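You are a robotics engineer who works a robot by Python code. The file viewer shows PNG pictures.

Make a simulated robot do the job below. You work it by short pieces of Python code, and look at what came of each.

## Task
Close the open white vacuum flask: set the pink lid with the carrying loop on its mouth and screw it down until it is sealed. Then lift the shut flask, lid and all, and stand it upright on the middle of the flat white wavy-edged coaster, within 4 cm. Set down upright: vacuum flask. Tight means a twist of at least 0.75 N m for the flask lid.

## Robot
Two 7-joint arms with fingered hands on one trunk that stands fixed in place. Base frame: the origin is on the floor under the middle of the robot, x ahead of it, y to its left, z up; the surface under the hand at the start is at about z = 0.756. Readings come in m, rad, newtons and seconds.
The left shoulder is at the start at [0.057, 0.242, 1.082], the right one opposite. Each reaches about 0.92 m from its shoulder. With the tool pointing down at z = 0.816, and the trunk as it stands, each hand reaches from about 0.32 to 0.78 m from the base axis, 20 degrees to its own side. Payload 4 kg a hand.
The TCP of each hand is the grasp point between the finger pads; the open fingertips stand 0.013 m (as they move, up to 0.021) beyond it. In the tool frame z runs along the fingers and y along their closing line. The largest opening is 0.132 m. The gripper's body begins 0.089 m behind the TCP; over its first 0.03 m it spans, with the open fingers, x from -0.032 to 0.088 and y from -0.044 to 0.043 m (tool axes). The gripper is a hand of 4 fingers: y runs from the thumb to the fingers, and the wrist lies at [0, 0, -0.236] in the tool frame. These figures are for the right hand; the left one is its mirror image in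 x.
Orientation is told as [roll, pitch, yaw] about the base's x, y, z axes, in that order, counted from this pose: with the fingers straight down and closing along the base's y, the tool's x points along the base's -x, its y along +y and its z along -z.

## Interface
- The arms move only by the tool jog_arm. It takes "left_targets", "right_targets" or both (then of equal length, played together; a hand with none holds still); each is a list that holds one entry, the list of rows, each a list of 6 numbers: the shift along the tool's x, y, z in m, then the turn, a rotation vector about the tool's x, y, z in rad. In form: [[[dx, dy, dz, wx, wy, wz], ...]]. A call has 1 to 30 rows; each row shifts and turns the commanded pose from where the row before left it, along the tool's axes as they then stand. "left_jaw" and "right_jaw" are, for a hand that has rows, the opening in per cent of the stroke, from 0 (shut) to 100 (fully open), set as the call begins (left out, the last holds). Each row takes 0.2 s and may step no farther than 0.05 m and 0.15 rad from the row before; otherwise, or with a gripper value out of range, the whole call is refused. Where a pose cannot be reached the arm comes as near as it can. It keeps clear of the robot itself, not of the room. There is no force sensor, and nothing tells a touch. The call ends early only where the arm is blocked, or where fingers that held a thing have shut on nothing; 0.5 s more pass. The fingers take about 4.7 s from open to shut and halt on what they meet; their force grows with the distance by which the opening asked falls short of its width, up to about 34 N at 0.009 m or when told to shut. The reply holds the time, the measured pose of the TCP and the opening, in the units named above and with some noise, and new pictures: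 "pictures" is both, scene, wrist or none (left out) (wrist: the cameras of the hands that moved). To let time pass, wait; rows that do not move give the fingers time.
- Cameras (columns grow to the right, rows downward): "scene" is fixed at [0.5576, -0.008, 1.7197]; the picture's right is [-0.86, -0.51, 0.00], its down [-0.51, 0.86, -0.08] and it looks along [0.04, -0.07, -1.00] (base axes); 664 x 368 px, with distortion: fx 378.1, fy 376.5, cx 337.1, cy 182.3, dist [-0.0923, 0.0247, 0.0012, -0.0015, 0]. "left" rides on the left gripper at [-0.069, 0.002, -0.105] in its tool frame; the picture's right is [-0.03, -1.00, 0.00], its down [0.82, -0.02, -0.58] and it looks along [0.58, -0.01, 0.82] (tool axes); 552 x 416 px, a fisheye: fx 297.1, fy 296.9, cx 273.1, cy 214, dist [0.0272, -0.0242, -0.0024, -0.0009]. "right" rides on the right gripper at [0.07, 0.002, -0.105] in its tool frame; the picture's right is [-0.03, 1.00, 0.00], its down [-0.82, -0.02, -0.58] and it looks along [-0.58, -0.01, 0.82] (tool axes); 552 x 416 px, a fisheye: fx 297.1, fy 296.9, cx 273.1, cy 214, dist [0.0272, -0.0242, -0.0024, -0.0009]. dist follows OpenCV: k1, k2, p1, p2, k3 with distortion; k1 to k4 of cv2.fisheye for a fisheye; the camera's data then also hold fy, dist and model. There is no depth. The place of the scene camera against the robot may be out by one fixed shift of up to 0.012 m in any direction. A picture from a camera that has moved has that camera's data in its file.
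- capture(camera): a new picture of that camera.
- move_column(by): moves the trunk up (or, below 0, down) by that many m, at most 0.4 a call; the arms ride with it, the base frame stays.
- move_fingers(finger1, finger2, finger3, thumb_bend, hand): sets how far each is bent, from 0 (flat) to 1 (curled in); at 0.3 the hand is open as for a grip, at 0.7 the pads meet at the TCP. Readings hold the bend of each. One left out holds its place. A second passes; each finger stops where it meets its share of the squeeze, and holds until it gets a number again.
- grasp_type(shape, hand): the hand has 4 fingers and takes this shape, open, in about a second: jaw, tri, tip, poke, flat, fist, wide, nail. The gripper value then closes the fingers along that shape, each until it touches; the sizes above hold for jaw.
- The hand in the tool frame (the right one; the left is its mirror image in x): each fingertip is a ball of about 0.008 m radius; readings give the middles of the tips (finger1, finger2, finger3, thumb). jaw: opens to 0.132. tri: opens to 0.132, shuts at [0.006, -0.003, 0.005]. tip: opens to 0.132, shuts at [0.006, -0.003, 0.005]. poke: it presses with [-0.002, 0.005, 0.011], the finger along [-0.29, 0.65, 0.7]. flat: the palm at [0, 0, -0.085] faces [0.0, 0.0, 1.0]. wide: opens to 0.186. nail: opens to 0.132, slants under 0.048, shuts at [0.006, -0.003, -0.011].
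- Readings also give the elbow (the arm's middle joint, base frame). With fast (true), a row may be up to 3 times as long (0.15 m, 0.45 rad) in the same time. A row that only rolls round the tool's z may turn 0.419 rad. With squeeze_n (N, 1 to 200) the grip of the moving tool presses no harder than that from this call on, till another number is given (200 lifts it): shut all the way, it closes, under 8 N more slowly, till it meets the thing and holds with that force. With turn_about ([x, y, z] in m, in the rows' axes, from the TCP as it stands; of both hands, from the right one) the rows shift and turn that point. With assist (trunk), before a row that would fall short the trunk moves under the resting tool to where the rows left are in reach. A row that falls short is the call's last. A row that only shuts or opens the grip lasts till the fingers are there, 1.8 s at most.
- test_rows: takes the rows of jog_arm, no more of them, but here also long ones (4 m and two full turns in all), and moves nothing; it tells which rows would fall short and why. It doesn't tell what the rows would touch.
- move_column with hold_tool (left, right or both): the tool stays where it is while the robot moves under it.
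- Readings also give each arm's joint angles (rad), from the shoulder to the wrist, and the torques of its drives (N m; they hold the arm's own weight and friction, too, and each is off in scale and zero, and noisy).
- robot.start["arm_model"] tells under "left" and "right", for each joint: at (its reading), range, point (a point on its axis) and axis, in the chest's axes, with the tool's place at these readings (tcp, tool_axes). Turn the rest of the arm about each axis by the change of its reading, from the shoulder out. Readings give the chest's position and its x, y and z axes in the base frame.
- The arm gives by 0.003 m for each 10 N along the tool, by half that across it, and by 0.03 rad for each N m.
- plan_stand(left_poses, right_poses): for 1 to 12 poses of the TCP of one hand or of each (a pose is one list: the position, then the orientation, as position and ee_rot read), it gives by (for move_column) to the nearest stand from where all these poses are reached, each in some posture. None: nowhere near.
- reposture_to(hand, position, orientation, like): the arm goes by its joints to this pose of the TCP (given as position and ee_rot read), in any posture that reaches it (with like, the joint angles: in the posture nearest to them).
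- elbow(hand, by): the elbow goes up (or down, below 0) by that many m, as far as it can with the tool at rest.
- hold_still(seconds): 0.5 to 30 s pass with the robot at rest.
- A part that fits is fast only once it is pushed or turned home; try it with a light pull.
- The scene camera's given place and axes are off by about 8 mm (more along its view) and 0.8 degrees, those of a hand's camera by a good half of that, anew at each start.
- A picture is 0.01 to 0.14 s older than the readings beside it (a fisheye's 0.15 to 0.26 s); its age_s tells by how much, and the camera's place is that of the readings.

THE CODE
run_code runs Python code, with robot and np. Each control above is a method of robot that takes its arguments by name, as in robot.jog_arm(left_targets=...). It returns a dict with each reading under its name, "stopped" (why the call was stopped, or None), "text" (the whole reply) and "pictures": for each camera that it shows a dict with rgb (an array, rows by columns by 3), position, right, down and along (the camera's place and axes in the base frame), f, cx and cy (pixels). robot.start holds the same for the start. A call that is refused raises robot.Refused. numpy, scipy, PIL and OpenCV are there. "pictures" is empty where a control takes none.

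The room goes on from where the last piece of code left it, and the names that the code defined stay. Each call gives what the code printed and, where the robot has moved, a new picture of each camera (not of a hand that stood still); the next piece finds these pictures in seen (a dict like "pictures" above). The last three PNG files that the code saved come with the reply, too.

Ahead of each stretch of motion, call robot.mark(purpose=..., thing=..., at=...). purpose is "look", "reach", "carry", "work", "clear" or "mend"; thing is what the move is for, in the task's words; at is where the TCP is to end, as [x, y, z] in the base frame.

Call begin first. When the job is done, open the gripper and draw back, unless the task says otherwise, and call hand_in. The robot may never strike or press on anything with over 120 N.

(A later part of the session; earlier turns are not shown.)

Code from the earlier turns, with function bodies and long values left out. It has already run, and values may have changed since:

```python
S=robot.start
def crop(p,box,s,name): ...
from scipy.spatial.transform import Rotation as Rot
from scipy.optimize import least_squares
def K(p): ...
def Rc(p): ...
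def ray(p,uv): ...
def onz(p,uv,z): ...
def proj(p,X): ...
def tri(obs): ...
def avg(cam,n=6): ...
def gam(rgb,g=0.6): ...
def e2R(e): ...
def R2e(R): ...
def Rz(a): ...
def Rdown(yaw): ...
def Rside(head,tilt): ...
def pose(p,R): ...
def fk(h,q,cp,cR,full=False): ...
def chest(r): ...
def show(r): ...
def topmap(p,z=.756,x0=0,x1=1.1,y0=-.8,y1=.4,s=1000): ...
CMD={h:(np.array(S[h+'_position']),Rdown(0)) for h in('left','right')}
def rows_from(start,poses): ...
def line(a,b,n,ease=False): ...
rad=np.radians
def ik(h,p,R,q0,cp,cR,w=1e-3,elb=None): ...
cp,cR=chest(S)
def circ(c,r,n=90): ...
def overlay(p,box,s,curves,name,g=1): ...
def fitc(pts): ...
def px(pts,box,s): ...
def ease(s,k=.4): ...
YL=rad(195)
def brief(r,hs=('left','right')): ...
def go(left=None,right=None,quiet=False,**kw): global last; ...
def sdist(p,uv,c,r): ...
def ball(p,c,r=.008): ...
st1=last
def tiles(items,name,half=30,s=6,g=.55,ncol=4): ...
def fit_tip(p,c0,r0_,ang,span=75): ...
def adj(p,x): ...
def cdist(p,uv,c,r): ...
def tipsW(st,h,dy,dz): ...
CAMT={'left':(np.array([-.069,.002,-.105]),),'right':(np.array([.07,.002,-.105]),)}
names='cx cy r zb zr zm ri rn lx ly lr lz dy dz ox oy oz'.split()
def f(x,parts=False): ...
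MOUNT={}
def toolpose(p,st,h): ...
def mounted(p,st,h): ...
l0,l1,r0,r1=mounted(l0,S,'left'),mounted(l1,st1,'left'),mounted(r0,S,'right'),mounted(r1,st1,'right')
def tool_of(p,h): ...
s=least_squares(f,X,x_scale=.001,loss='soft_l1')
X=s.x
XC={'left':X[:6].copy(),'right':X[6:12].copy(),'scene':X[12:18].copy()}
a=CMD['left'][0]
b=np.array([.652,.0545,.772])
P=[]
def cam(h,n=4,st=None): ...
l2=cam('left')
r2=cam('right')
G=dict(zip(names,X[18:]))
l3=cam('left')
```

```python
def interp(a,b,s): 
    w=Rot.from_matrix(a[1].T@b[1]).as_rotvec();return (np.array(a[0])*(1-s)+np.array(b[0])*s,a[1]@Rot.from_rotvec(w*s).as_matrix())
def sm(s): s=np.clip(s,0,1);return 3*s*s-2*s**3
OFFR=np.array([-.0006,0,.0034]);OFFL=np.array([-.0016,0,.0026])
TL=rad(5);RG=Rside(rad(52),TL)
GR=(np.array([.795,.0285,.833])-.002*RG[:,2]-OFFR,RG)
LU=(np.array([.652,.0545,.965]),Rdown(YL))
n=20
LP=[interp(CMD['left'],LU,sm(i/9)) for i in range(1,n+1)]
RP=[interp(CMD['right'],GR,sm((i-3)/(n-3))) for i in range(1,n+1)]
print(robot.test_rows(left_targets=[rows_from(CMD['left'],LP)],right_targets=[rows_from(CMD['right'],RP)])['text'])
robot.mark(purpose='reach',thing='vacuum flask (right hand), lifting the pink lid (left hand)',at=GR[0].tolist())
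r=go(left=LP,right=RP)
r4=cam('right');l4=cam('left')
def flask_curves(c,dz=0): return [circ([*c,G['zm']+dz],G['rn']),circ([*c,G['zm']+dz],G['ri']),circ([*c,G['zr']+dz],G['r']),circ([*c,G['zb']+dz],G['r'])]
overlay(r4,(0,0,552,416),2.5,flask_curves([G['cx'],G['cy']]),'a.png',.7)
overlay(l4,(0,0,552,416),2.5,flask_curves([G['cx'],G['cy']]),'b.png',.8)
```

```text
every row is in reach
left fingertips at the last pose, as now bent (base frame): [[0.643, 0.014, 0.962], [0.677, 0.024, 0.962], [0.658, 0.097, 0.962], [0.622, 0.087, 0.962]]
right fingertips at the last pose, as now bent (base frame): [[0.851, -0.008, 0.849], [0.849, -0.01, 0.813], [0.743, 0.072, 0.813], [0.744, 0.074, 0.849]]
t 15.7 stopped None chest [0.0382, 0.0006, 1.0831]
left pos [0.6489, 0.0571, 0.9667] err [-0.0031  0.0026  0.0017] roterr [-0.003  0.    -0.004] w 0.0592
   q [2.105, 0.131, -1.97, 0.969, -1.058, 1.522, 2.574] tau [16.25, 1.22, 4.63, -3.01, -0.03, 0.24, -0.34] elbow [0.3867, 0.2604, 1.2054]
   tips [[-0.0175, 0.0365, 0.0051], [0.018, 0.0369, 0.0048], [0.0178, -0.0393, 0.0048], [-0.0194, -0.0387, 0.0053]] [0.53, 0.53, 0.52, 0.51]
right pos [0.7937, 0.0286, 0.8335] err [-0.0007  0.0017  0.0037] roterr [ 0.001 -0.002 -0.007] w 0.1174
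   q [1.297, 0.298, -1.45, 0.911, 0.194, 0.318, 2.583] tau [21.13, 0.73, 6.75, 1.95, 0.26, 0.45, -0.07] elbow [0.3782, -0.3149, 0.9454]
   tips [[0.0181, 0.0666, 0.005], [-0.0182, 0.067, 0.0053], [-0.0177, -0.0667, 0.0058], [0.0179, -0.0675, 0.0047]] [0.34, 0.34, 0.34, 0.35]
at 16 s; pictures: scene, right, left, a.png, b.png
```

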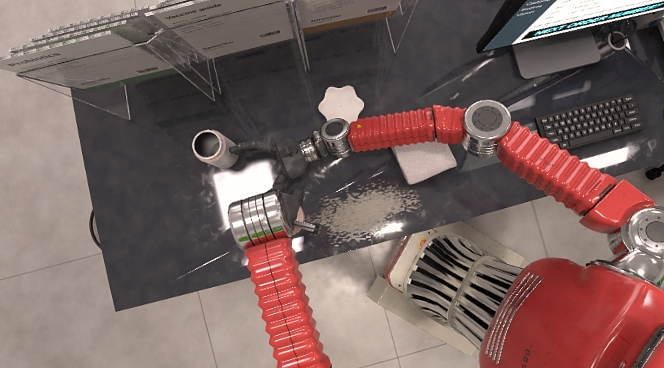

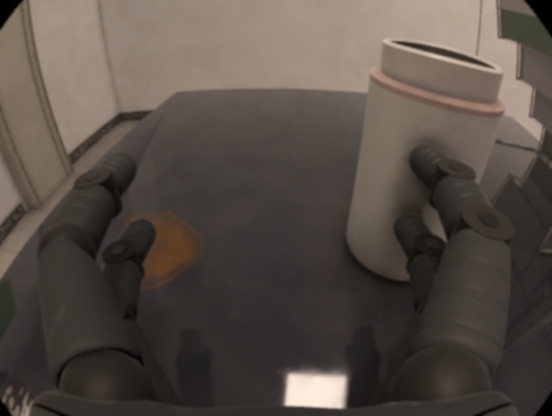

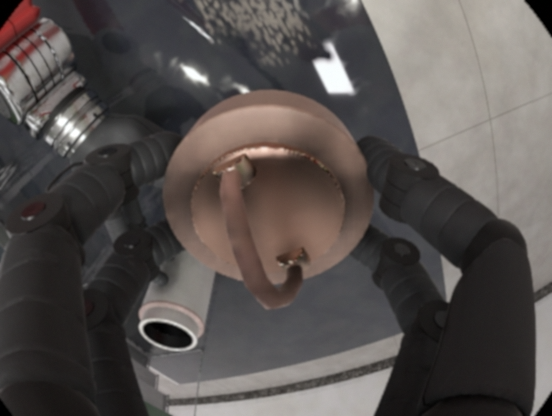

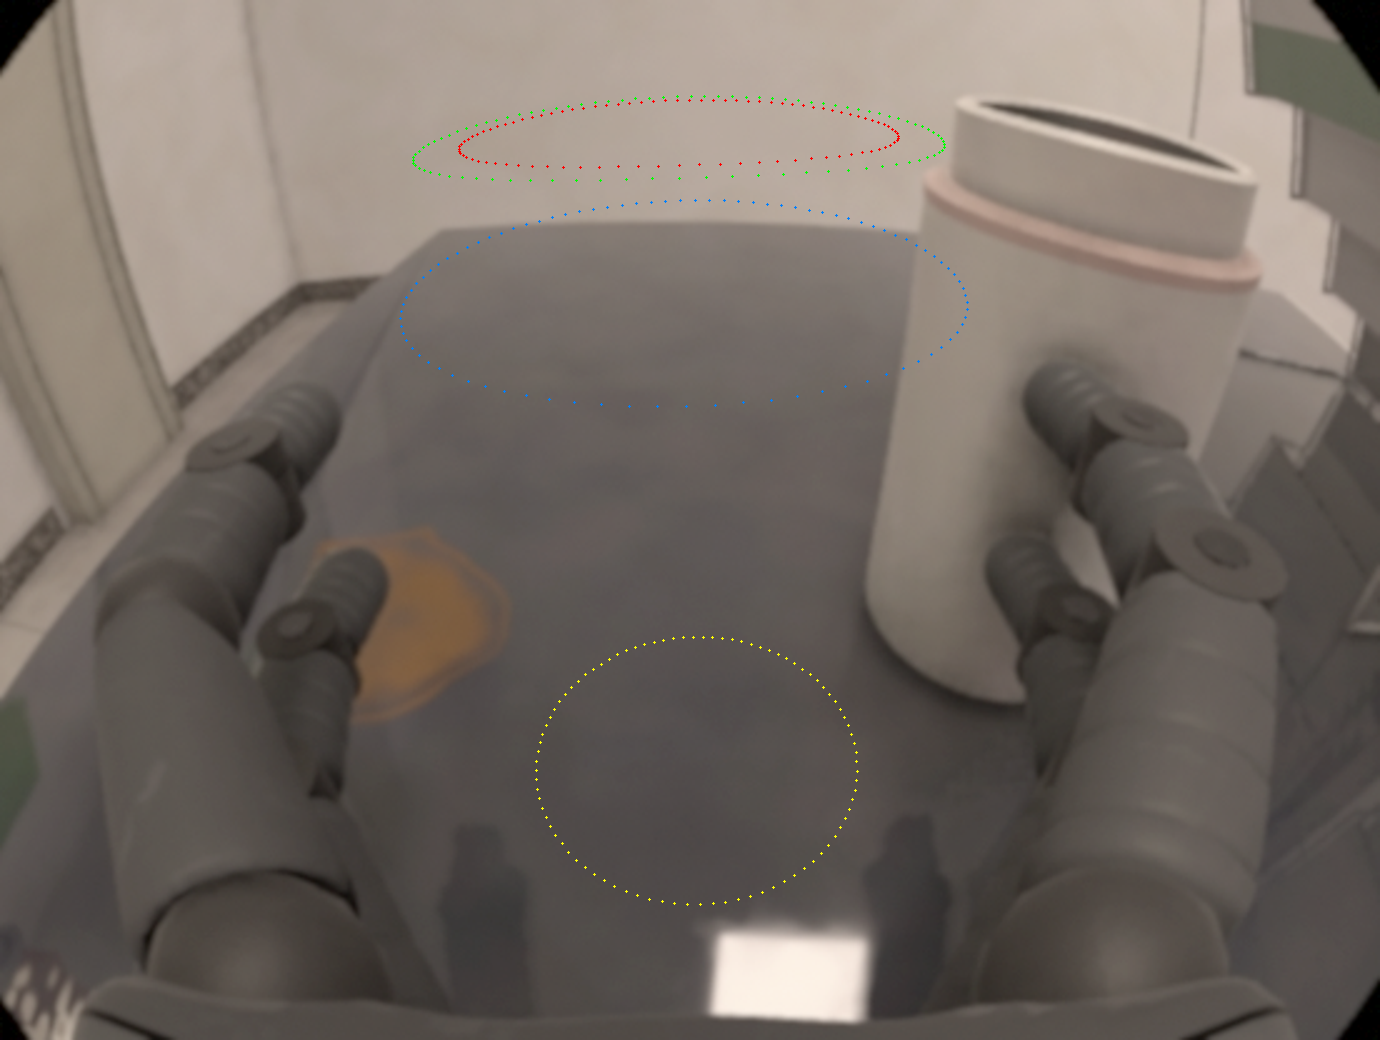

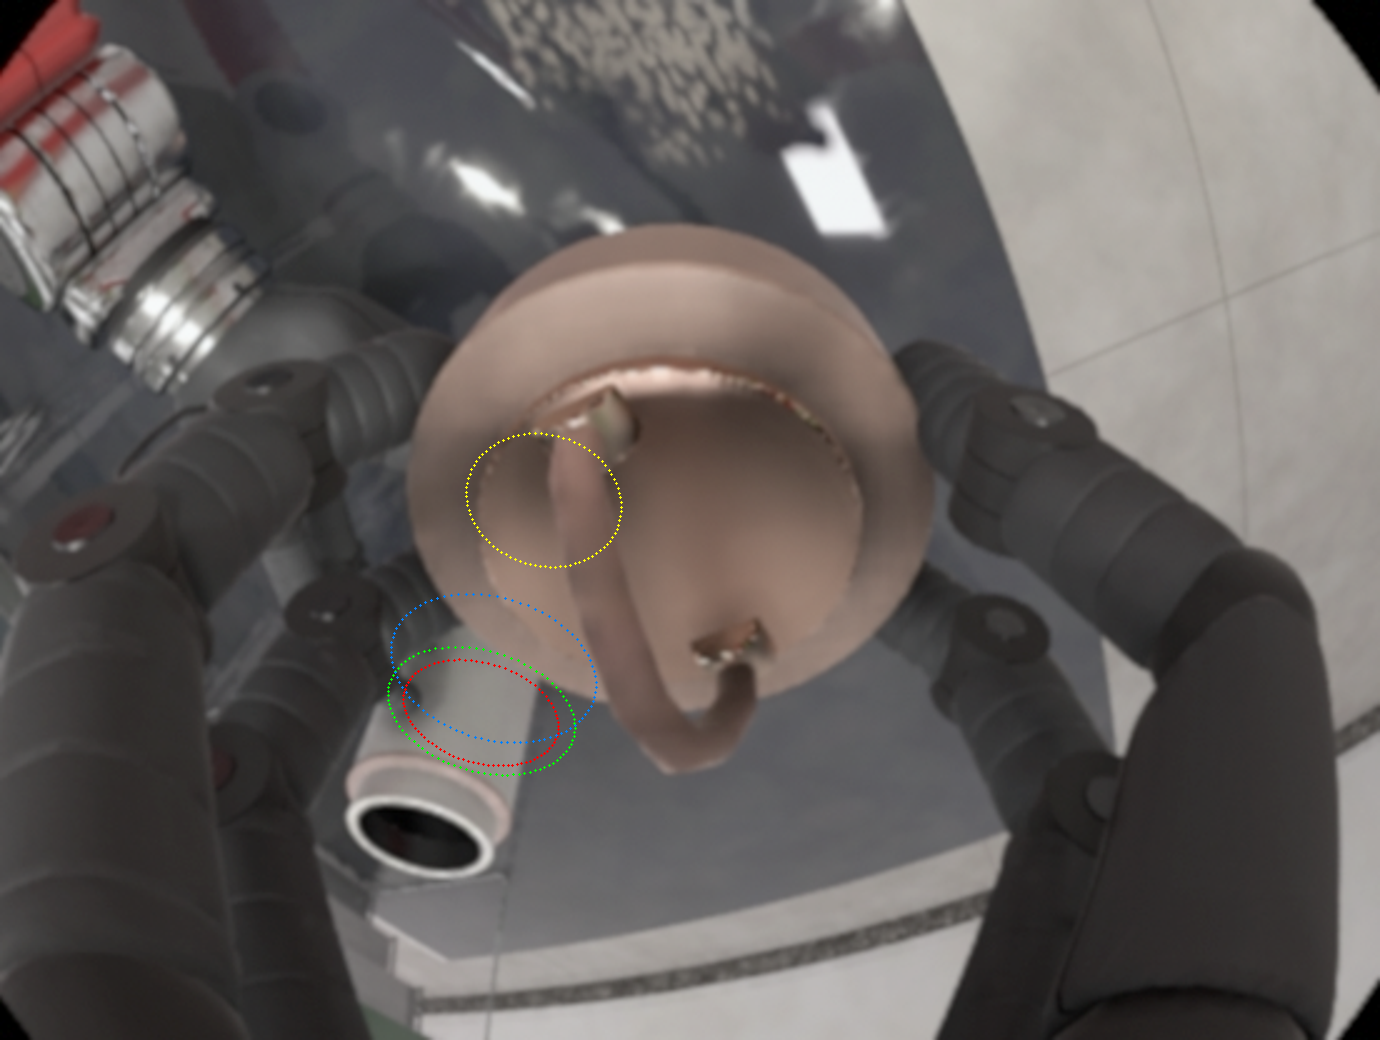

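```python
print(last['text'])
sc4=cam('scene')
crop(sc4,(180,115,290,215),9,'a.png')
print(np.abs(sc4['rgb'].astype(int)-seen['scene']['rgb']).astype(float)[120:180,180:250].mean())
def fitflask(obs,c0):
    def g(x):
        e=[]
        for p,kind,uv in obs:
            if kind=='side':e.append(sdist(p,uv,x[:2],G['r']))
            elif kind=='neck':e.append(sdist(p,uv,x[:2],G['rn']))
            elif kind=='base':e.append(cdist(p,uv,[*x[:2],G['zb']+.001],G['r']-.0005))
            elif kind=='out':e.append(cdist(p,uv,[*x[:2],G['zm']],G['rn']))
            elif kind=='ring':e.append(cdist(p,uv,[*x[:2],G['zr']],G['r']))
        return np.concatenate(e)
    s=least_squares(g,c0,x_scale=.001);return s.x,s.fun.round(1)
o=[(r4,'side',px([(915,260),(893,420),(872,560),(1243,330),(1212,430)],(0,0),2.5)),(r4,'neck',px([(953,135),(1250,215)],(0,0),2.5)),(r4,'base',px([(880,637),(930,680),(1000,703)],(0,0),2.5))]
c,e=fitflask(o,[.88,.02]);print(c,e)
print(fitflask([(l4,'out',px([(346,820),(400,868),(450,879),(494,852)],(0,0),2.5))],[.88,.02]))
overlay(sc4,(180,115,290,215),9,flask_curves(c),'a.png')
overlay(r4,(276,0,552,316),3.5,flask_curves(c),'b.png',.7)
F2=c
Rr=e2R(last['right_ee_rot']);print('in tool',Rr.T@(np.r_[c,.833]-last['right_position']))
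```

```text
t: 15.7
left_position: [0.6489, 0.0571, 0.9667]
left_ee_rot: [0.003, -0.001, -2.884]
left_gripper_width: 0.0592
left_shape: jaw
left_bend: [0.53, 0.53, 0.52, 0.51]
left_fingertips: [[-0.0175, 0.0365, 0.0051], [0.018, 0.0369, 0.0048], [0.0178, -0.0393, 0.0048], [-0.0194, -0.0387, 0.0053]]
left_joint angles: [2.105, 0.131, -1.97, 0.969, -1.058, 1.522, 2.574]
left_joint torques: [16.25, 1.22, 4.63, -3.01, -0.03, 0.24, -0.34]
left_elbow: [0.3867, 0.2604, 1.2054]
right_position: [0.7937, 0.0286, 0.8335]
right_ee_rot: [0.009, 1.485, -2.232]
right_gripper_width: 0.1174
right_shape: jaw
right_bend: [0.34, 0.34, 0.34, 0.35]
right_fingertips: [[0.0181, 0.0666, 0.005], [-0.0182, 0.067, 0.0053], [-0.0177, -0.0667, 0.0058], [0.0179, -0.0675, 0.0047]]
right_joint angles: [1.297, 0.298, -1.45, 0.911, 0.194, 0.318, 2.583]
right_joint torques: [21.13, 0.73, 6.75, 1.95, 0.26, 0.45, -0.07]
right_elbow: [0.3782, -0.3149, 0.9454]
left joints allow a turn about the tool's z of: [5.585, -0.524]
right joints allow a turn about the tool's z of: [0.873, -6.283]
trunk travel left (down, up): [-0.31, 0.445]
chest position: [0.0382, 0.0006, 1.0831]
chest axes: [[0.9894, 0.0, -0.1451], [0.0, 1.0, 0.0], [0.1451, 0.0, 0.9894]]
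0.6573015873015873
[0.8937 0.0109] [-0.3  0.  -0.8 -0.9  0.3 -0.6 -0.4  1.   0.1 -0.2]
(array([0.8928, 0.0095]), array([ 0.8, -0. ,  0.3,  0.7]))
in tool [0.0036 0.0894 0.0481]
at 16 s; pictures: a.png, b.png
```

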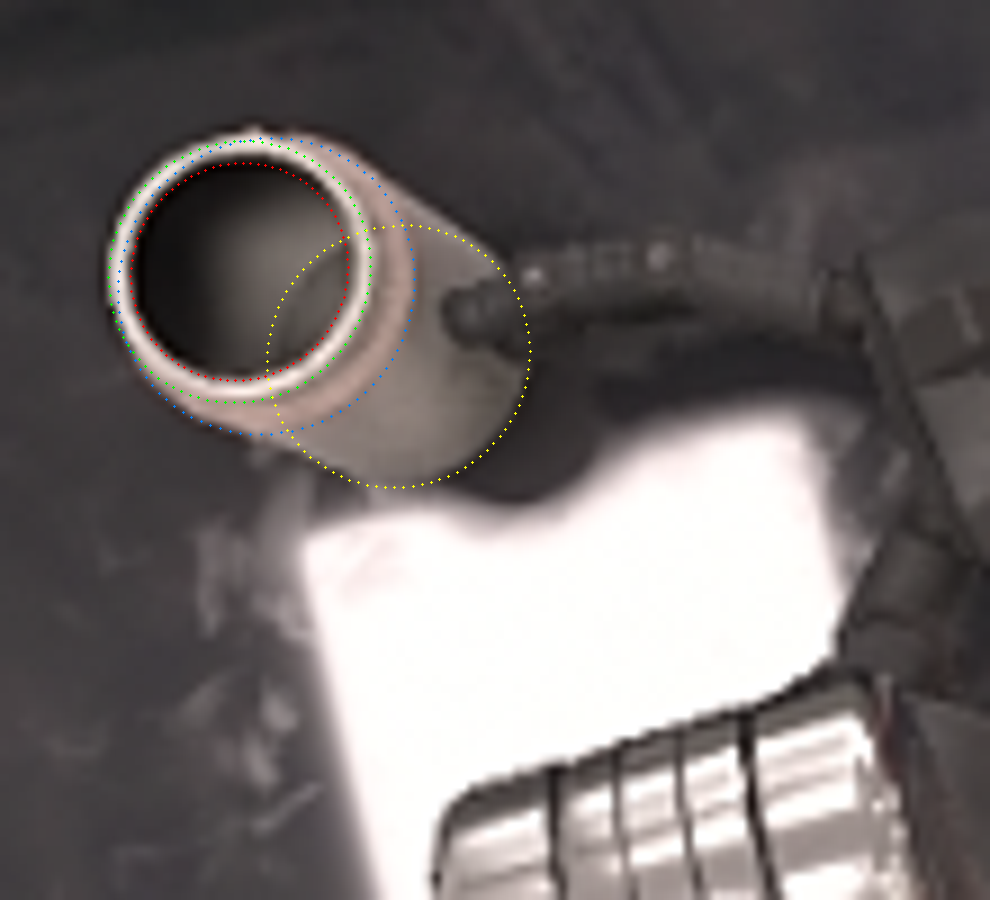

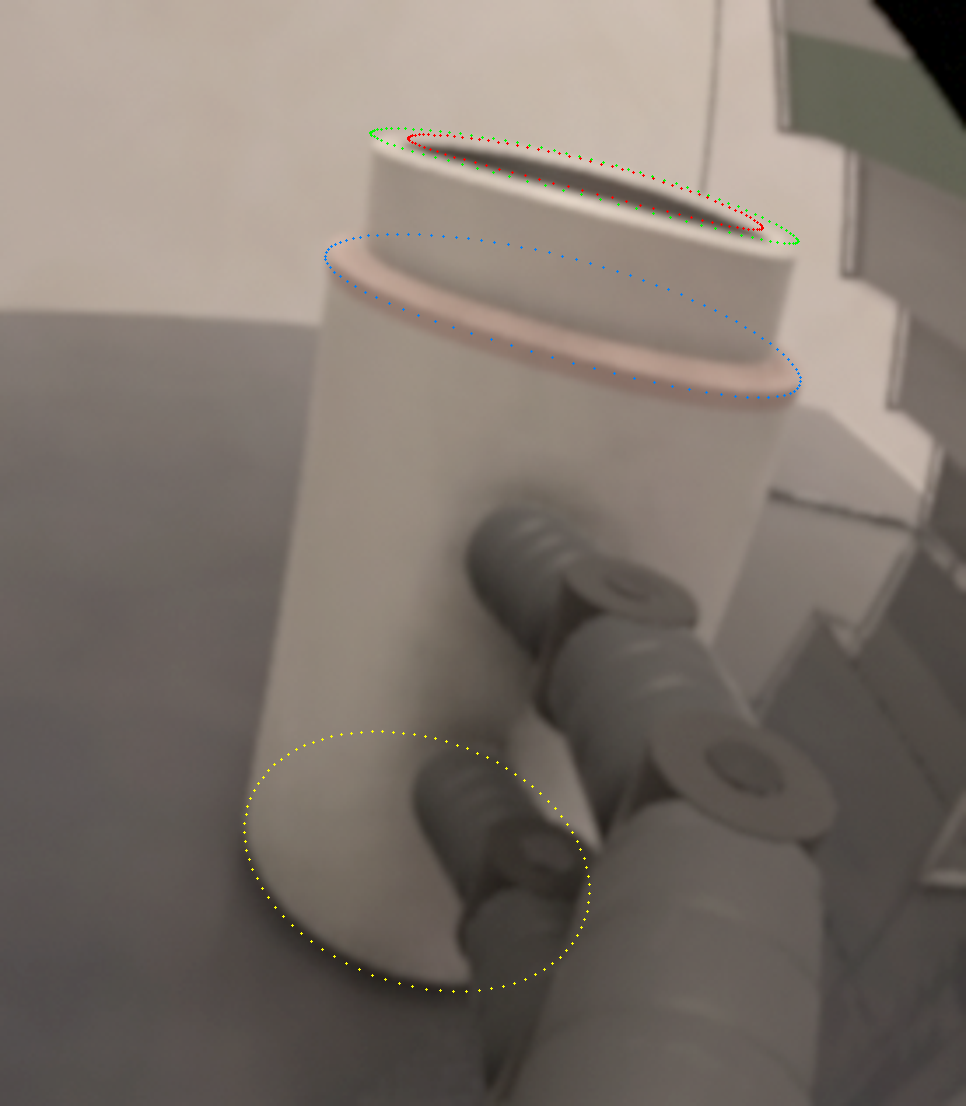

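```python
F2=np.array([.8935,.0105])
def rel(c,head,y,z,zz=.833):
    R=Rside(rad(head),TL);p=np.r_[c,0]-y*R[:,1]-z*R[:,2];p[2]=zz
    return (p-np.array([-.0007,.001,.0036]),R)
d=CMD['right'][1].T@(np.r_[F2,.833]-np.array([-.0007,.001,.0036])-CMD['right'][0]);print(d)
def bez(Ps,s):
    Ps=[np.array(p,float) for p in Ps]
    while len(Ps)>1: Ps=[a*(1-s)+b*s for a,b in zip(Ps,Ps[1:])]
    return Ps[0]
HD=20
RP=[]
for i in range(1,12):
    s_=ease(i/11,.6);y,z=bez([d[1:],(.085,.08),(.015,.08),(0,.055)],s_)
    RP.append(rel(F2,52+(HD-52)*s_,y,z));print(RP[-1][0],round(np.hypot(y-.07,z-.005)-.0465,3))
RP2=[rel(F2,HD,0,.055+(.003-.055)*sm(i/6)) for i in range(1,7)]
print(robot.test_rows(right_targets=[rows_from(CMD['right'],RP+RP2+[(RP2[-1][0]+[-.003,0,.02],RP2[-1][1])])])['text'])
q=np.array(last['right_joint angles'])
for p,R in RP+RP2:
    q,e,pts=ik('right',p,R,q,cp,cR);print(q.round(2),round(e,4),pts[3])
```

```text
[0.0038 0.0894 0.0476]
[0.793  0.0257 0.8294] 0.004
[0.7923 0.0232 0.8294] 0.009
[0.7935 0.0196 0.8294] 0.013
[0.7973 0.0149 0.8294] 0.018
[0.8033 0.0093 0.8294] 0.022
[0.8108 0.0032 0.8294] 0.027
[ 0.8188 -0.0023  0.8294] 0.032
[ 0.8266 -0.0065  0.8294] 0.036
[ 0.8335 -0.0088  0.8294] 0.039
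[ 0.839  -0.0095  0.8294] 0.04
[ 0.8427 -0.0092  0.8294] 0.04
every row is in reach
right fingertips at the last pose, as now bent (base frame): [[0.917, -0.051, 0.869], [0.914, -0.053, 0.833], [0.868, 0.073, 0.833], [0.87, 0.074, 0.869]]
[ 1.28  0.3  -1.42  0.92  0.2   0.29  2.56] 0.0 [ 0.3722 -0.3181  0.9381]
[ 1.24  0.32 -1.37  0.98  0.19  0.22  2.52] 0.0 [ 0.367  -0.3232  0.9298]
[ 1.2   0.32 -1.3   1.03  0.18  0.14  2.48] 0.0 [ 0.3609 -0.3253  0.919 ]
[ 1.15  0.31 -1.21  1.06  0.16  0.06  2.44] 0.0 [ 0.3545 -0.3233  0.9065]
[ 1.1   0.29 -1.12  1.07  0.12 -0.01  2.4 ] 0.0 [ 0.3482 -0.3171  0.8936]
[ 1.06  0.26 -1.02  1.08  0.06 -0.07  2.37] 0.0 [ 0.3426 -0.307   0.8816]
[ 1.02  0.22 -0.93  1.07 -0.   -0.13  2.35] 0.0 [ 0.3377 -0.2937  0.8711]
[ 0.99  0.17 -0.84  1.05 -0.08 -0.17  2.33] 0.0 [ 0.3338 -0.2781  0.8628]
[ 0.97  0.12 -0.76  1.03 -0.15 -0.2   2.32] 0.0 [ 0.3308 -0.2617  0.857 ]
[ 0.95  0.07 -0.69  1.   -0.22 -0.21  2.32] 0.0 [ 0.3287 -0.2463  0.8536]
[ 0.94  0.03 -0.64  0.98 -0.28 -0.22  2.31] 0.0 [ 0.3275 -0.2346  0.8522]
[ 0.95  0.02 -0.63  0.95 -0.28 -0.21  2.31] 0.0 [ 0.33   -0.2309  0.8553]
[ 0.98 -0.01 -0.62  0.88 -0.3  -0.18  2.31] 0.0 [ 0.3362 -0.2212  0.8638]
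[ 1.02 -0.05 -0.58  0.77 -0.33 -0.12  2.31] 0.0 [ 0.3444 -0.2068  0.8767]
[ 1.07 -0.1  -0.52  0.64 -0.37 -0.06  2.29] 0.0 [ 0.3529 -0.1896  0.8931]
[ 1.12 -0.16 -0.42  0.51 -0.41  0.01  2.24] 0.0 [ 0.3606 -0.1735  0.9114]
[ 1.15 -0.19 -0.35  0.43 -0.43  0.05  2.2 ] 0.0 [ 0.3646 -0.1661  0.922 ]
at 16 s; pictures: scene
```

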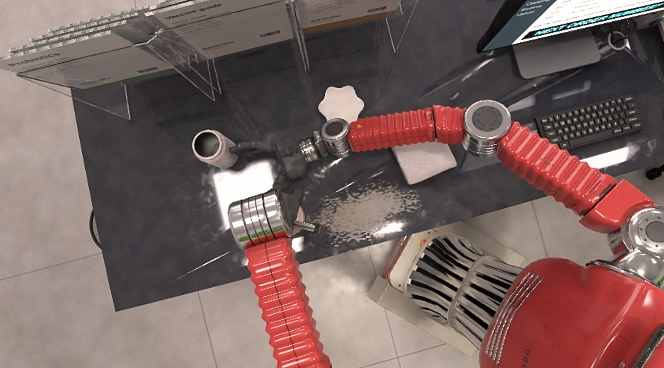

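```python
HD=23
RP=[]
for i in range(1,11):
    s_=ease(i/10,.6);y,z=bez([d[1:],(.085,.078),(.015,.075),(0,.055)],s_)
    RP.append(rel(F2,52+(HD-52)*s_,y,z))
robot.mark(purpose='mend',thing='vacuum flask, which has shifted',at=RP[-1][0].tolist())
r=go(right=RP,right_jaw=97)
r5=cam('right')
overlay(r5,(0,0,552,416),2.5,flask_curves(F2),'a.png',.7)
```

```text
t 18.2 stopped None chest [0.0382, 0.0006, 1.0831]
left pos [0.649, 0.0571, 0.9666] err [-0.003   0.0026  0.0016] roterr [-0.003  0.    -0.004] w 0.0596
   q [2.105, 0.131, -1.97, 0.967, -1.058, 1.522, 2.574] tau [16.37, 0.76, 4.53, -2.85, -0.01, 0.23, -0.35] elbow [0.389, 0.2612, 1.2045]
   tips [[-0.0175, 0.0365, 0.0051], [0.018, 0.0369, 0.0048], [0.0178, -0.0393, 0.0048], [-0.0194, -0.0387, 0.0053]] [0.53, 0.53, 0.52, 0.51]
right pos [0.8427, -0.0114, 0.8304] err [-0.0011  0.0005  0.001 ] roterr [-0.     0.002  0.001] w 0.1291
   q [0.969, 0.087, -0.712, 0.995, -0.119, -0.197, 2.243] tau [19.42, -1.43, 3.79, 6.71, -0.18, 0.8, -0.1] elbow [0.334, -0.2531, 0.8584]
   tips [[0.0179, 0.0718, 0.0064], [-0.0184, 0.0719, 0.005], [-0.0185, -0.0721, 0.0044], [0.0174, -0.0719, 0.0058]] [0.31, 0.31, 0.31, 0.31]
at 18 s; pictures: scene, right, a.png
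```

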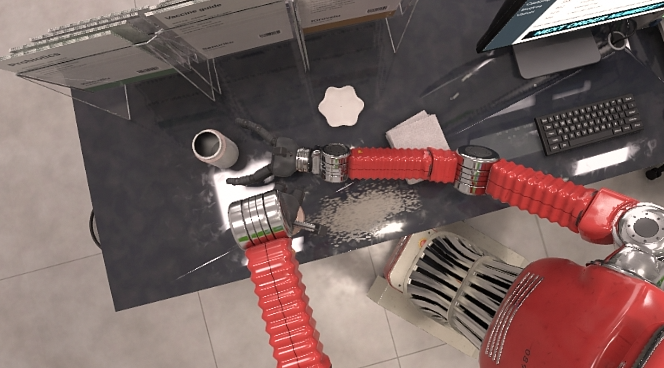

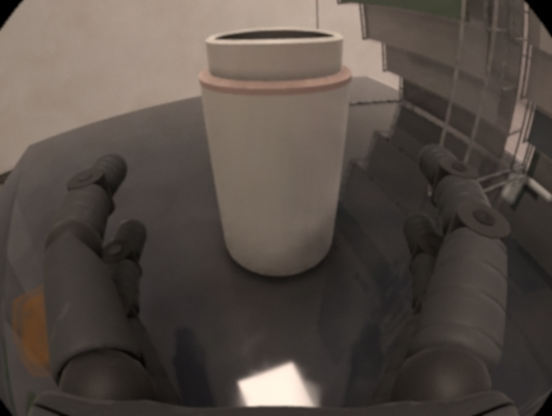

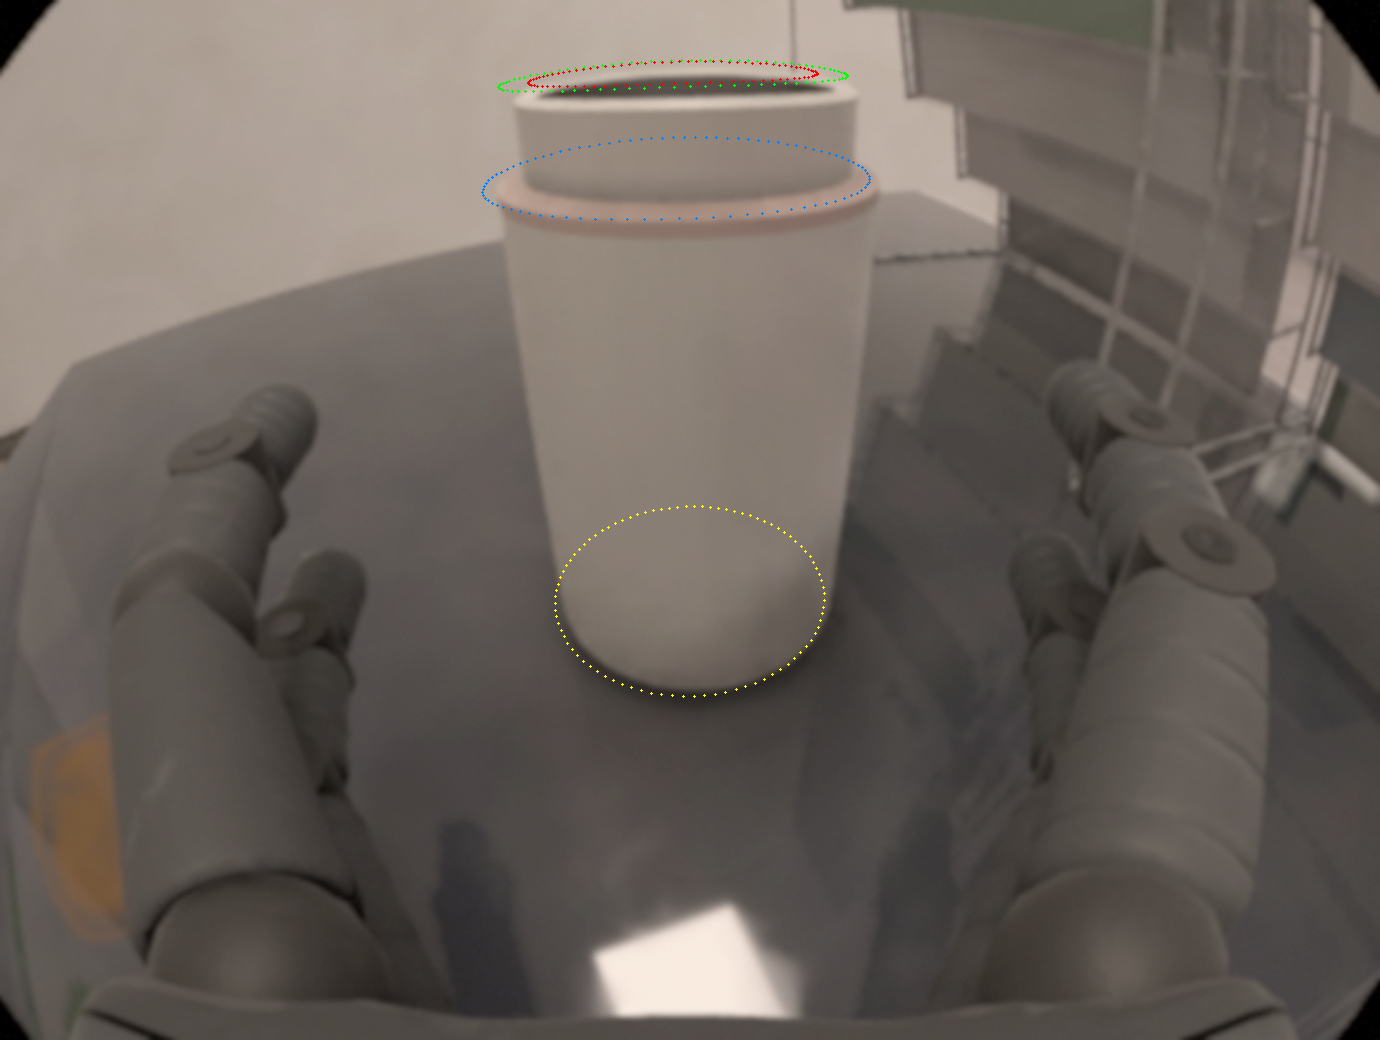

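```python
o=[(r5,'side',px([(512,300),(535,450),(556,575),(868,280),(852,430),(836,570)],(0,0),2.5)),(r5,'neck',px([(519,140),(855,135)],(0,0),2.5)),(r5,'base',px([(590,650),(640,682),(695,691),(760,678),(805,648)],(0,0),2.5))]
c,e=fitflask(o,F2);print(c,e,r5['tool'][0]);print('in tool',r5['tool'][1].T@(np.r_[c,.8304]-r5['tool'][0]))
dd=np.r_[c-r5['tool'][0][:2],0]-.003*np.array([np.cos(rad(HD)),np.sin(rad(HD)),0]);dd[2]=.002
GR=(CMD['right'][0]+dd,CMD['right'][1]);print(GR[0])
RP2=[interp(CMD['right'],GR,ease(i/5,.7)) for i in range(1,6)]
def sim(h,P,q=None,every=1):
    q=np.array(last[h+'_joint angles']) if q is None else q
    for i,(p,R) in enumerate(P):
        q,e,pts=ik(h,p,R,q,cp,cR)
        if i%every==0 or i==len(P)-1:print(p.round(3),q.round(2),round(e,4),pts[3].round(3))
    return q
q=sim('right',RP2)
def carry(a,ha,b,hb,n,lift,hpow=1):
    P=[]
    for i in range(1,n+1):
        t=i/n;s_=sm((t-.08)/.84);p=a*(1-s_)+b*s_;p[2]+=lift*min(sm(t/.2),sm((1-t)/.2))
        P.append((p,Rside(rad(ha+(hb-ha)*(1-(1-s_)**hpow)),TL)))
    return P
WK=np.array([.649,.057,GR[0][2]])
for hb,hp in((62,1),(65,1.8)):
    print(hb,hp);sim('right',carry(GR[0],HD,WK,hb,20,.025,hp),q,2)
```

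```text
[0.8953 0.0089] [-0.7 -0.3  0.5 -1.  -1.   0.  -1.1  0.1 -0.5  0.6  0.8  0.3 -0.2] [ 0.8426 -0.0107  0.8303]
in tool [0.0051 0.0025 0.0559]
[0.8937 0.0065 0.8314]
[ 0.85  -0.009  0.83 ] [ 1.    0.06 -0.71  0.91 -0.12 -0.15  2.24] 0.0 [ 0.339 -0.243  0.866]
[ 0.862 -0.005  0.83 ] [ 1.04  0.02 -0.7   0.82 -0.13 -0.11  2.24] 0.0 [ 0.347 -0.23   0.878]
[ 0.875 -0.     0.831] [ 1.09 -0.03 -0.68  0.68 -0.14 -0.04  2.24] 0.0 [ 0.357 -0.213  0.895]
[0.887 0.004 0.831] [ 1.15 -0.08 -0.65  0.52 -0.15  0.03  2.22] 0.0 [ 0.367 -0.194  0.916]
[0.894 0.007 0.831] [ 1.21 -0.13 -0.61  0.37 -0.15  0.11  2.19] 0.0 [ 0.374 -0.178  0.936]
62 1
[0.894 0.007 0.835] [ 1.2  -0.12 -0.63  0.41 -0.15  0.08  2.2 ] 0.0 [ 0.373 -0.182  0.933]
[0.889 0.008 0.852] [ 1.18 -0.04 -0.76  0.58 -0.08 -0.02  2.27] 0.0 [ 0.372 -0.205  0.922]
[0.868 0.012 0.856] [ 1.15  0.07 -0.9   0.78  0.01 -0.08  2.32] 0.0 [ 0.367 -0.242  0.908]
[0.834 0.019 0.856] [ 1.14  0.19 -1.03  0.98  0.1  -0.1   2.36] 0.0 [ 0.36  -0.283  0.902]
[0.793 0.027 0.856] [ 1.14  0.31 -1.15  1.16  0.16 -0.08  2.39] 0.0 [ 0.353 -0.322  0.904]
[0.75  0.036 0.856] [ 1.16  0.41 -1.25  1.31  0.21 -0.04  2.42] 0.0 [ 0.347 -0.355  0.912]
[0.709 0.045 0.856] [ 1.19  0.48 -1.34  1.41  0.24  0.02  2.45] 0.0 [ 0.343 -0.379  0.923]
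[0.675 0.052 0.856] [ 1.22  0.53 -1.41  1.49  0.25  0.07  2.47] 0.0 [ 0.341 -0.394  0.932]
[0.654 0.056 0.852] [ 1.23  0.55 -1.45  1.52  0.24  0.11  2.48] 0.0 [ 0.339 -0.401  0.936]
[0.649 0.057 0.835] [ 1.19  0.54 -1.45  1.5   0.23  0.14  2.46] 0.0 [ 0.335 -0.398  0.926]
[0.649 0.057 0.831] [ 1.19  0.54 -1.44  1.49  0.23  0.15  2.45] 0.0 [ 0.334 -0.397  0.924]
65 1.8
[0.894 0.007 0.835] [ 1.2  -0.12 -0.63  0.41 -0.15  0.08  2.2 ] 0.0 [ 0.373 -0.182  0.933]
[0.889 0.008 0.852] [ 1.19 -0.03 -0.8   0.57 -0.07 -0.01  2.3 ] 0.0 [ 0.373 -0.208  0.924]
[0.868 0.012 0.856] [ 1.21  0.11 -1.05  0.74  0.06  0.    2.42] 0.0 [ 0.375 -0.252  0.924]
[0.834 0.019 0.856] [ 1.26  0.24 -1.26  0.89  0.14  0.08  2.53] 0.0 [ 0.375 -0.296  0.935]
[0.793 0.027 0.856] [ 1.3   0.34 -1.4   1.02  0.16  0.19  2.61] 0.0 [ 0.373 -0.33   0.946]
[0.75  0.036 0.856] [ 1.32  0.41 -1.47  1.15  0.15  0.26  2.65] 0.0 [ 0.368 -0.355  0.954]
[0.709 0.045 0.856] [ 1.32  0.47 -1.51  1.28  0.14  0.28  2.65] 0.0 [ 0.36  -0.375  0.956]
[0.675 0.052 0.856] [ 1.3   0.52 -1.51  1.39  0.13  0.25  2.64] 0.0 [ 0.352 -0.391  0.953]
[0.654 0.056 0.852] [ 1.27  0.54 -1.49  1.47  0.13  0.21  2.62] 0.0 [ 0.345 -0.399  0.946]
[0.649 0.057 0.835] [ 1.22  0.54 -1.47  1.46  0.12  0.22  2.59] 0.0 [ 0.34  -0.396  0.933]
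[0.649 0.057 0.831] [ 1.22  0.53 -1.47  1.45  0.12  0.23  2.59] 0.0 [ 0.339 -0.395  0.931]
at 18 s; pictures: none, as the robot has not moved
```

```python
robot.mark(purpose='reach',thing='vacuum flask',at=GR[0].tolist())
r=go(right=RP2,right_jaw=80)
r6=cam('right');F2=c
overlay(r6,(0,0,552,416),2.5,flask_curves(F2),'a.png',.7)
```

```text
t 19.8 stopped None chest [0.0382, 0.0006, 1.0831]
left pos [0.649, 0.0571, 0.9666] err [-0.003   0.0026  0.0016] roterr [-0.003  0.    -0.004] w 0.0596
   q [2.105, 0.131, -1.97, 0.969, -1.058, 1.522, 2.574] tau [15.98, 0.69, 4.81, -3.21, -0.01, 0.27, -0.36] elbow [0.39, 0.2605, 1.2068]
   tips [[-0.0175, 0.0365, 0.0051], [0.018, 0.0369, 0.0048], [0.0178, -0.0393, 0.0048], [-0.0194, -0.0387, 0.0053]] [0.53, 0.53, 0.52, 0.51]
right pos [0.8932, 0.0058, 0.8324] err [-0.0005 -0.0007  0.001 ] roterr [0.    0.002 0.001] w 0.0995
   q [1.183, -0.103, -0.644, 0.461, -0.133, 0.056, 2.199] tau [21.67, -1.34, 2.02, 6.54, -0.03, 0.75, -0.04] elbow [0.3709, -0.1877, 0.9264]
   tips [[0.0185, 0.0606, 0.0048], [-0.0185, 0.0616, 0.0049], [-0.0172, -0.0615, 0.0048], [0.0186, -0.0599, 0.0052]] [0.38, 0.38, 0.38, 0.4]
at 20 s; pictures: scene, right, a.png
```

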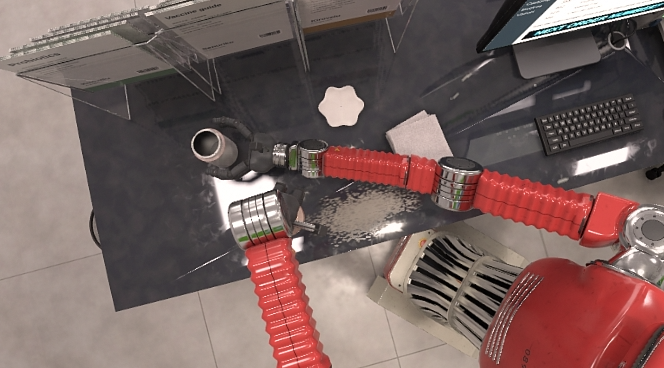

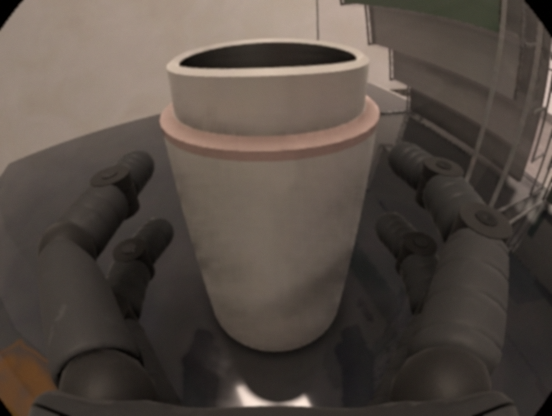

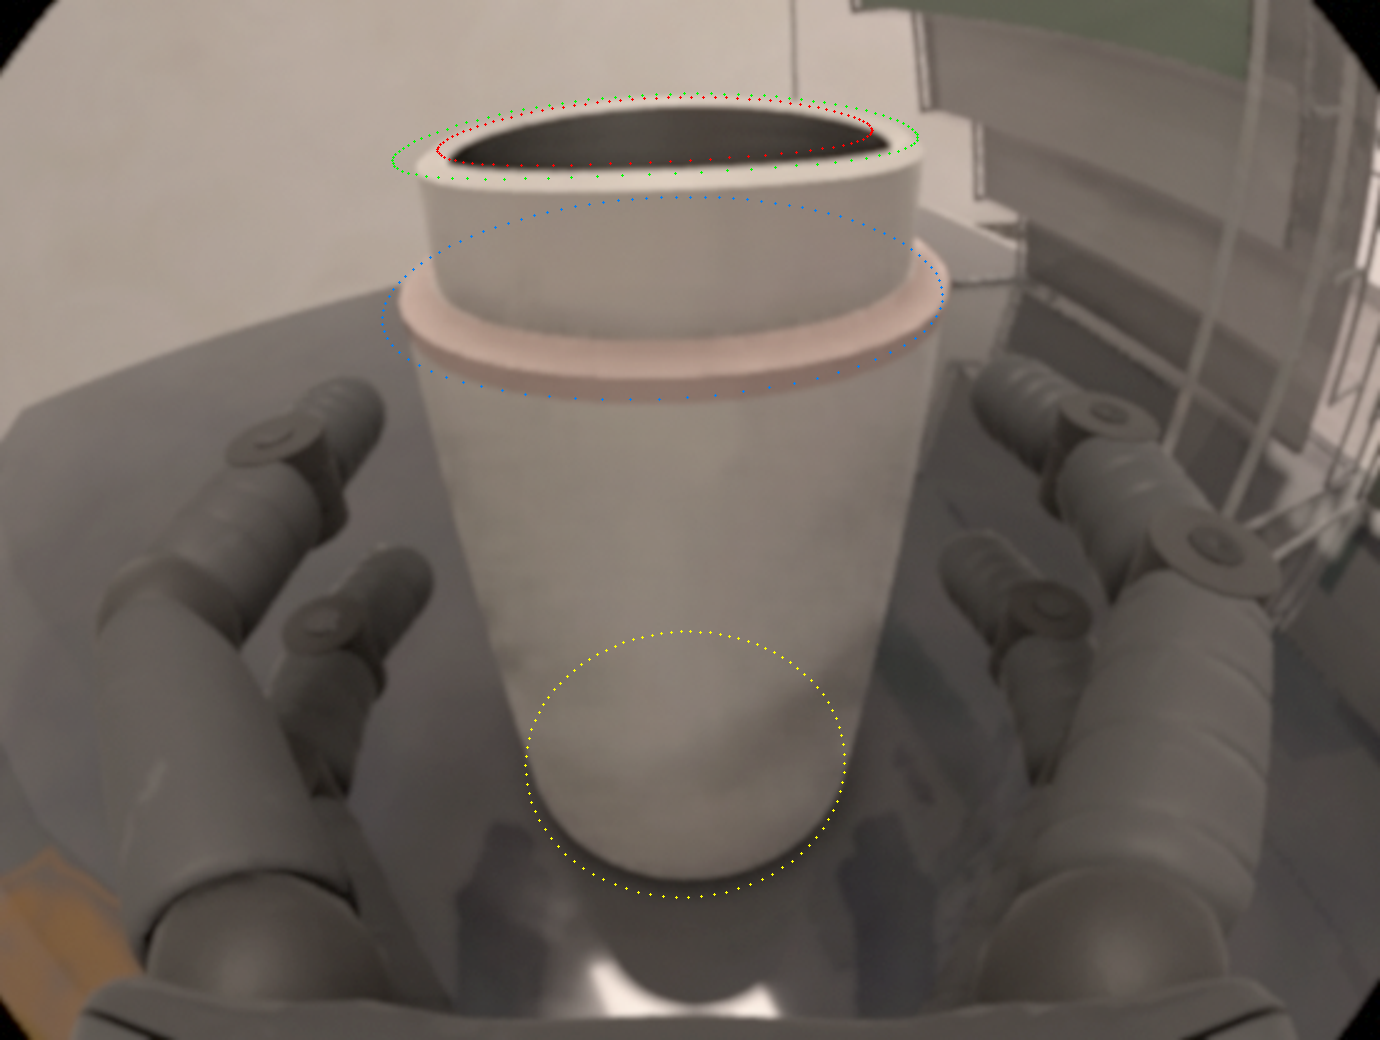

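```python
GR=(GR[0]+.004*np.array([np.cos(rad(HD)),np.sin(rad(HD)),0]),GR[1])
robot.mark(purpose='reach',thing='vacuum flask',at=GR[0].tolist())
r=go(right=[GR]*7,right_jaw=0)
r7=cam('right');st7=last
overlay(r7,(0,0,552,416),2.5,flask_curves(F2),'a.png',.7)
```

```text
t 21.7 stopped None chest [0.0383, 0.0005, 1.0831]
left pos [0.649, 0.057, 0.9666] err [-0.003   0.0025  0.0016] roterr [-0.003  0.    -0.004] w 0.0596
   q [2.105, 0.131, -1.97, 0.969, -1.058, 1.522, 2.574] tau [16.09, 1.01, 4.61, -3.02, 0.01, 0.2, -0.37] elbow [0.39, 0.2605, 1.2068]
   tips [[-0.0175, 0.0365, 0.0051], [0.018, 0.0369, 0.0048], [0.0178, -0.0393, 0.0048], [-0.0194, -0.0387, 0.0053]] [0.53, 0.53, 0.52, 0.51]
right pos [0.896, 0.0078, 0.8331] err [-0.0014 -0.0003  0.0017] roterr [0.    0.002 0.001] w 0.0697
   q [1.213, -0.129, -0.623, 0.386, -0.134, 0.091, 2.187] tau [22.26, -1.78, 1.26, 6.59, 0.06, 0.96, -0.03] elbow [0.3768, -0.1764, 0.9374]
   tips [[0.0185, 0.0407, 0.0053], [-0.0175, 0.0409, 0.005], [-0.0188, -0.044, 0.0048], [0.0182, -0.0444, 0.0053]] [0.5, 0.5, 0.48, 0.48]
at 22 s; pictures: scene, right, a.png
```

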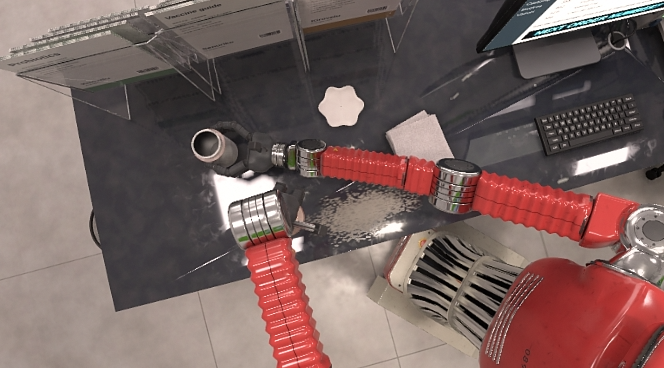

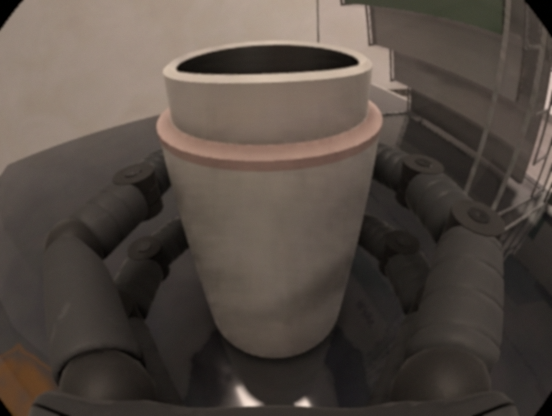

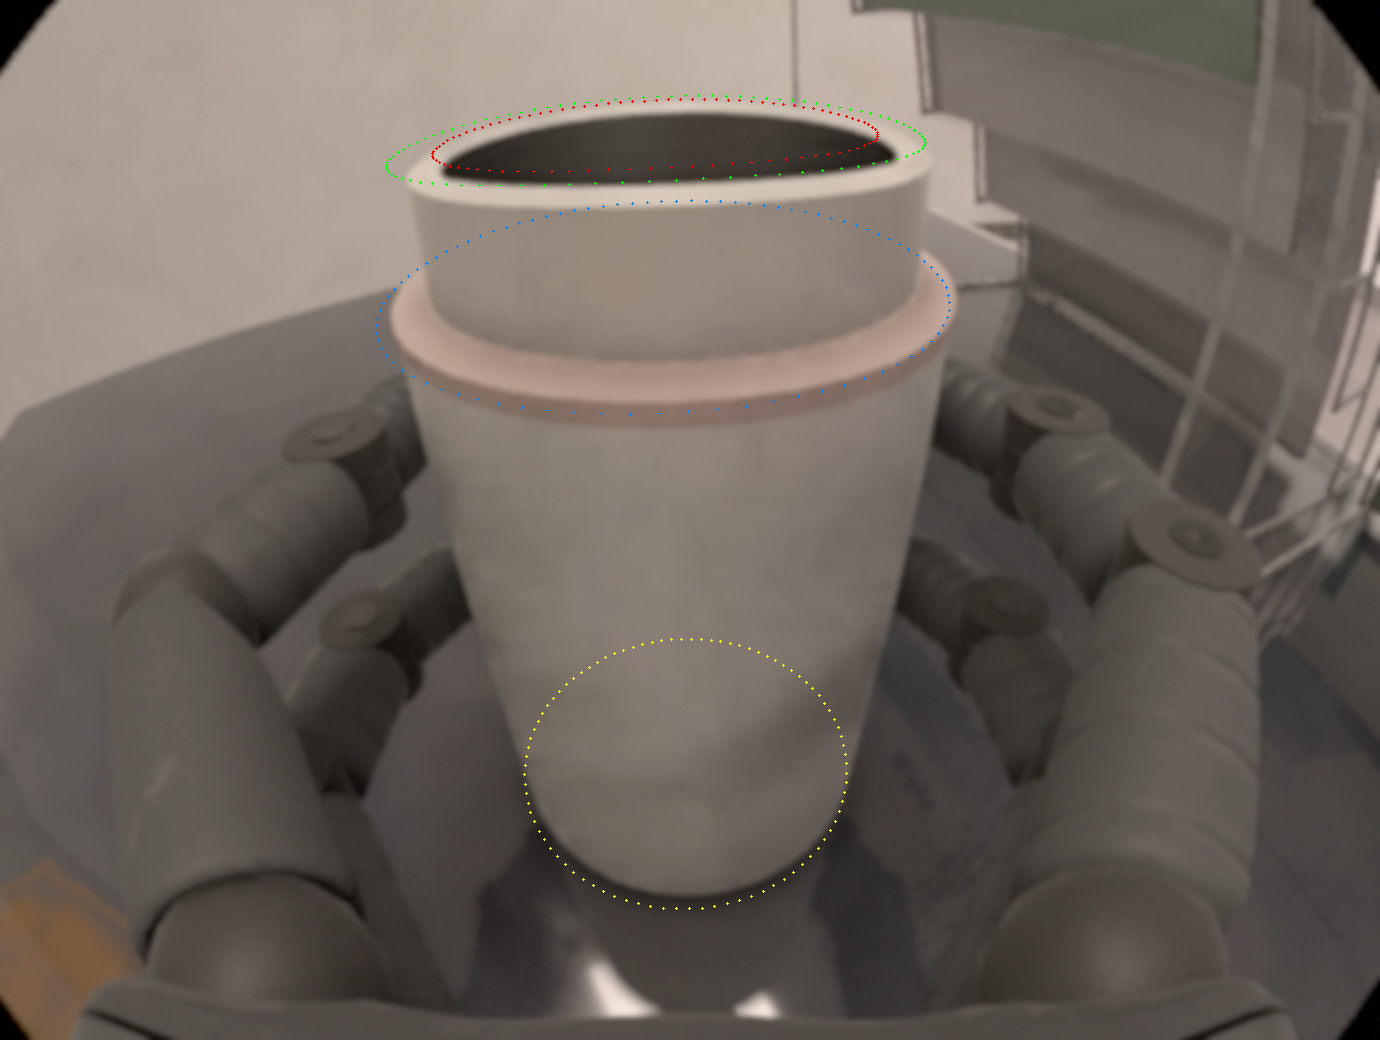

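```python
HW=64
WK=np.array([.649,.0555,GR[0][2]-.001])
P=carry(GR[0],HD,WK,HW,20,.018,1.8)
print(robot.test_rows(right_targets=[rows_from(CMD['right'],P)])['text'])
robot.mark(purpose='carry',thing='vacuum flask, to stand it within reach under the lid',at=WK.tolist())
r=go(right=P)
r8=cam('right');l8=cam('left');st8=last
F3=r8['tool'][0][:2]+.002*r8['tool'][1][:2,2]
overlay(r8,(0,0,552,416),2.5,flask_curves(F3),'a.png',.7)
overlay(l8,(126,20,426,320),4,flask_curves(F3),'b.png',.8)
```

```text
every row is in reach
right fingertips at the last pose, as now bent (base frame): [[0.688, 0.044, 0.85], [0.686, 0.041, 0.814], [0.61, 0.078, 0.814], [0.611, 0.081, 0.85]]
t 26.2 stopped None chest [0.0392, -0.0, 1.0842]
left pos [0.649, 0.0571, 0.9666] err [-0.003   0.0026  0.0016] roterr [-0.003  0.    -0.004] w 0.0596
   q [2.103, 0.131, -1.97, 0.967, -1.058, 1.52, 2.574] tau [16.06, 0.9, 4.51, -3.43, -0.03, 0.26, -0.36] elbow [0.39, 0.2605, 1.2068]
   tips [[-0.0175, 0.0365, 0.0051], [0.018, 0.0369, 0.0048], [0.0178, -0.0393, 0.0048], [-0.0194, -0.0387, 0.0053]] [0.53, 0.53, 0.52, 0.51]
right pos [0.6469, 0.0559, 0.8338] err [-0.0021  0.0004  0.0034] roterr [-0.003  0.002 -0.   ] w 0.0682
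   q [1.201, 0.545, -1.45, 1.487, 0.089, 0.187, 2.604] tau [19.01, 2.2, 8.54, 2.83, 0.18, 0.68, 0.02] elbow [0.3389, -0.4004, 0.9301]
   tips [[0.0185, 0.0407, 0.0053], [-0.0175, 0.0409, 0.005], [-0.0177, -0.0431, 0.0045], [0.0182, -0.0444, 0.0053]] [0.5, 0.5, 0.49, 0.48]
at 26 s; pictures: scene, right, a.png, b.png
```

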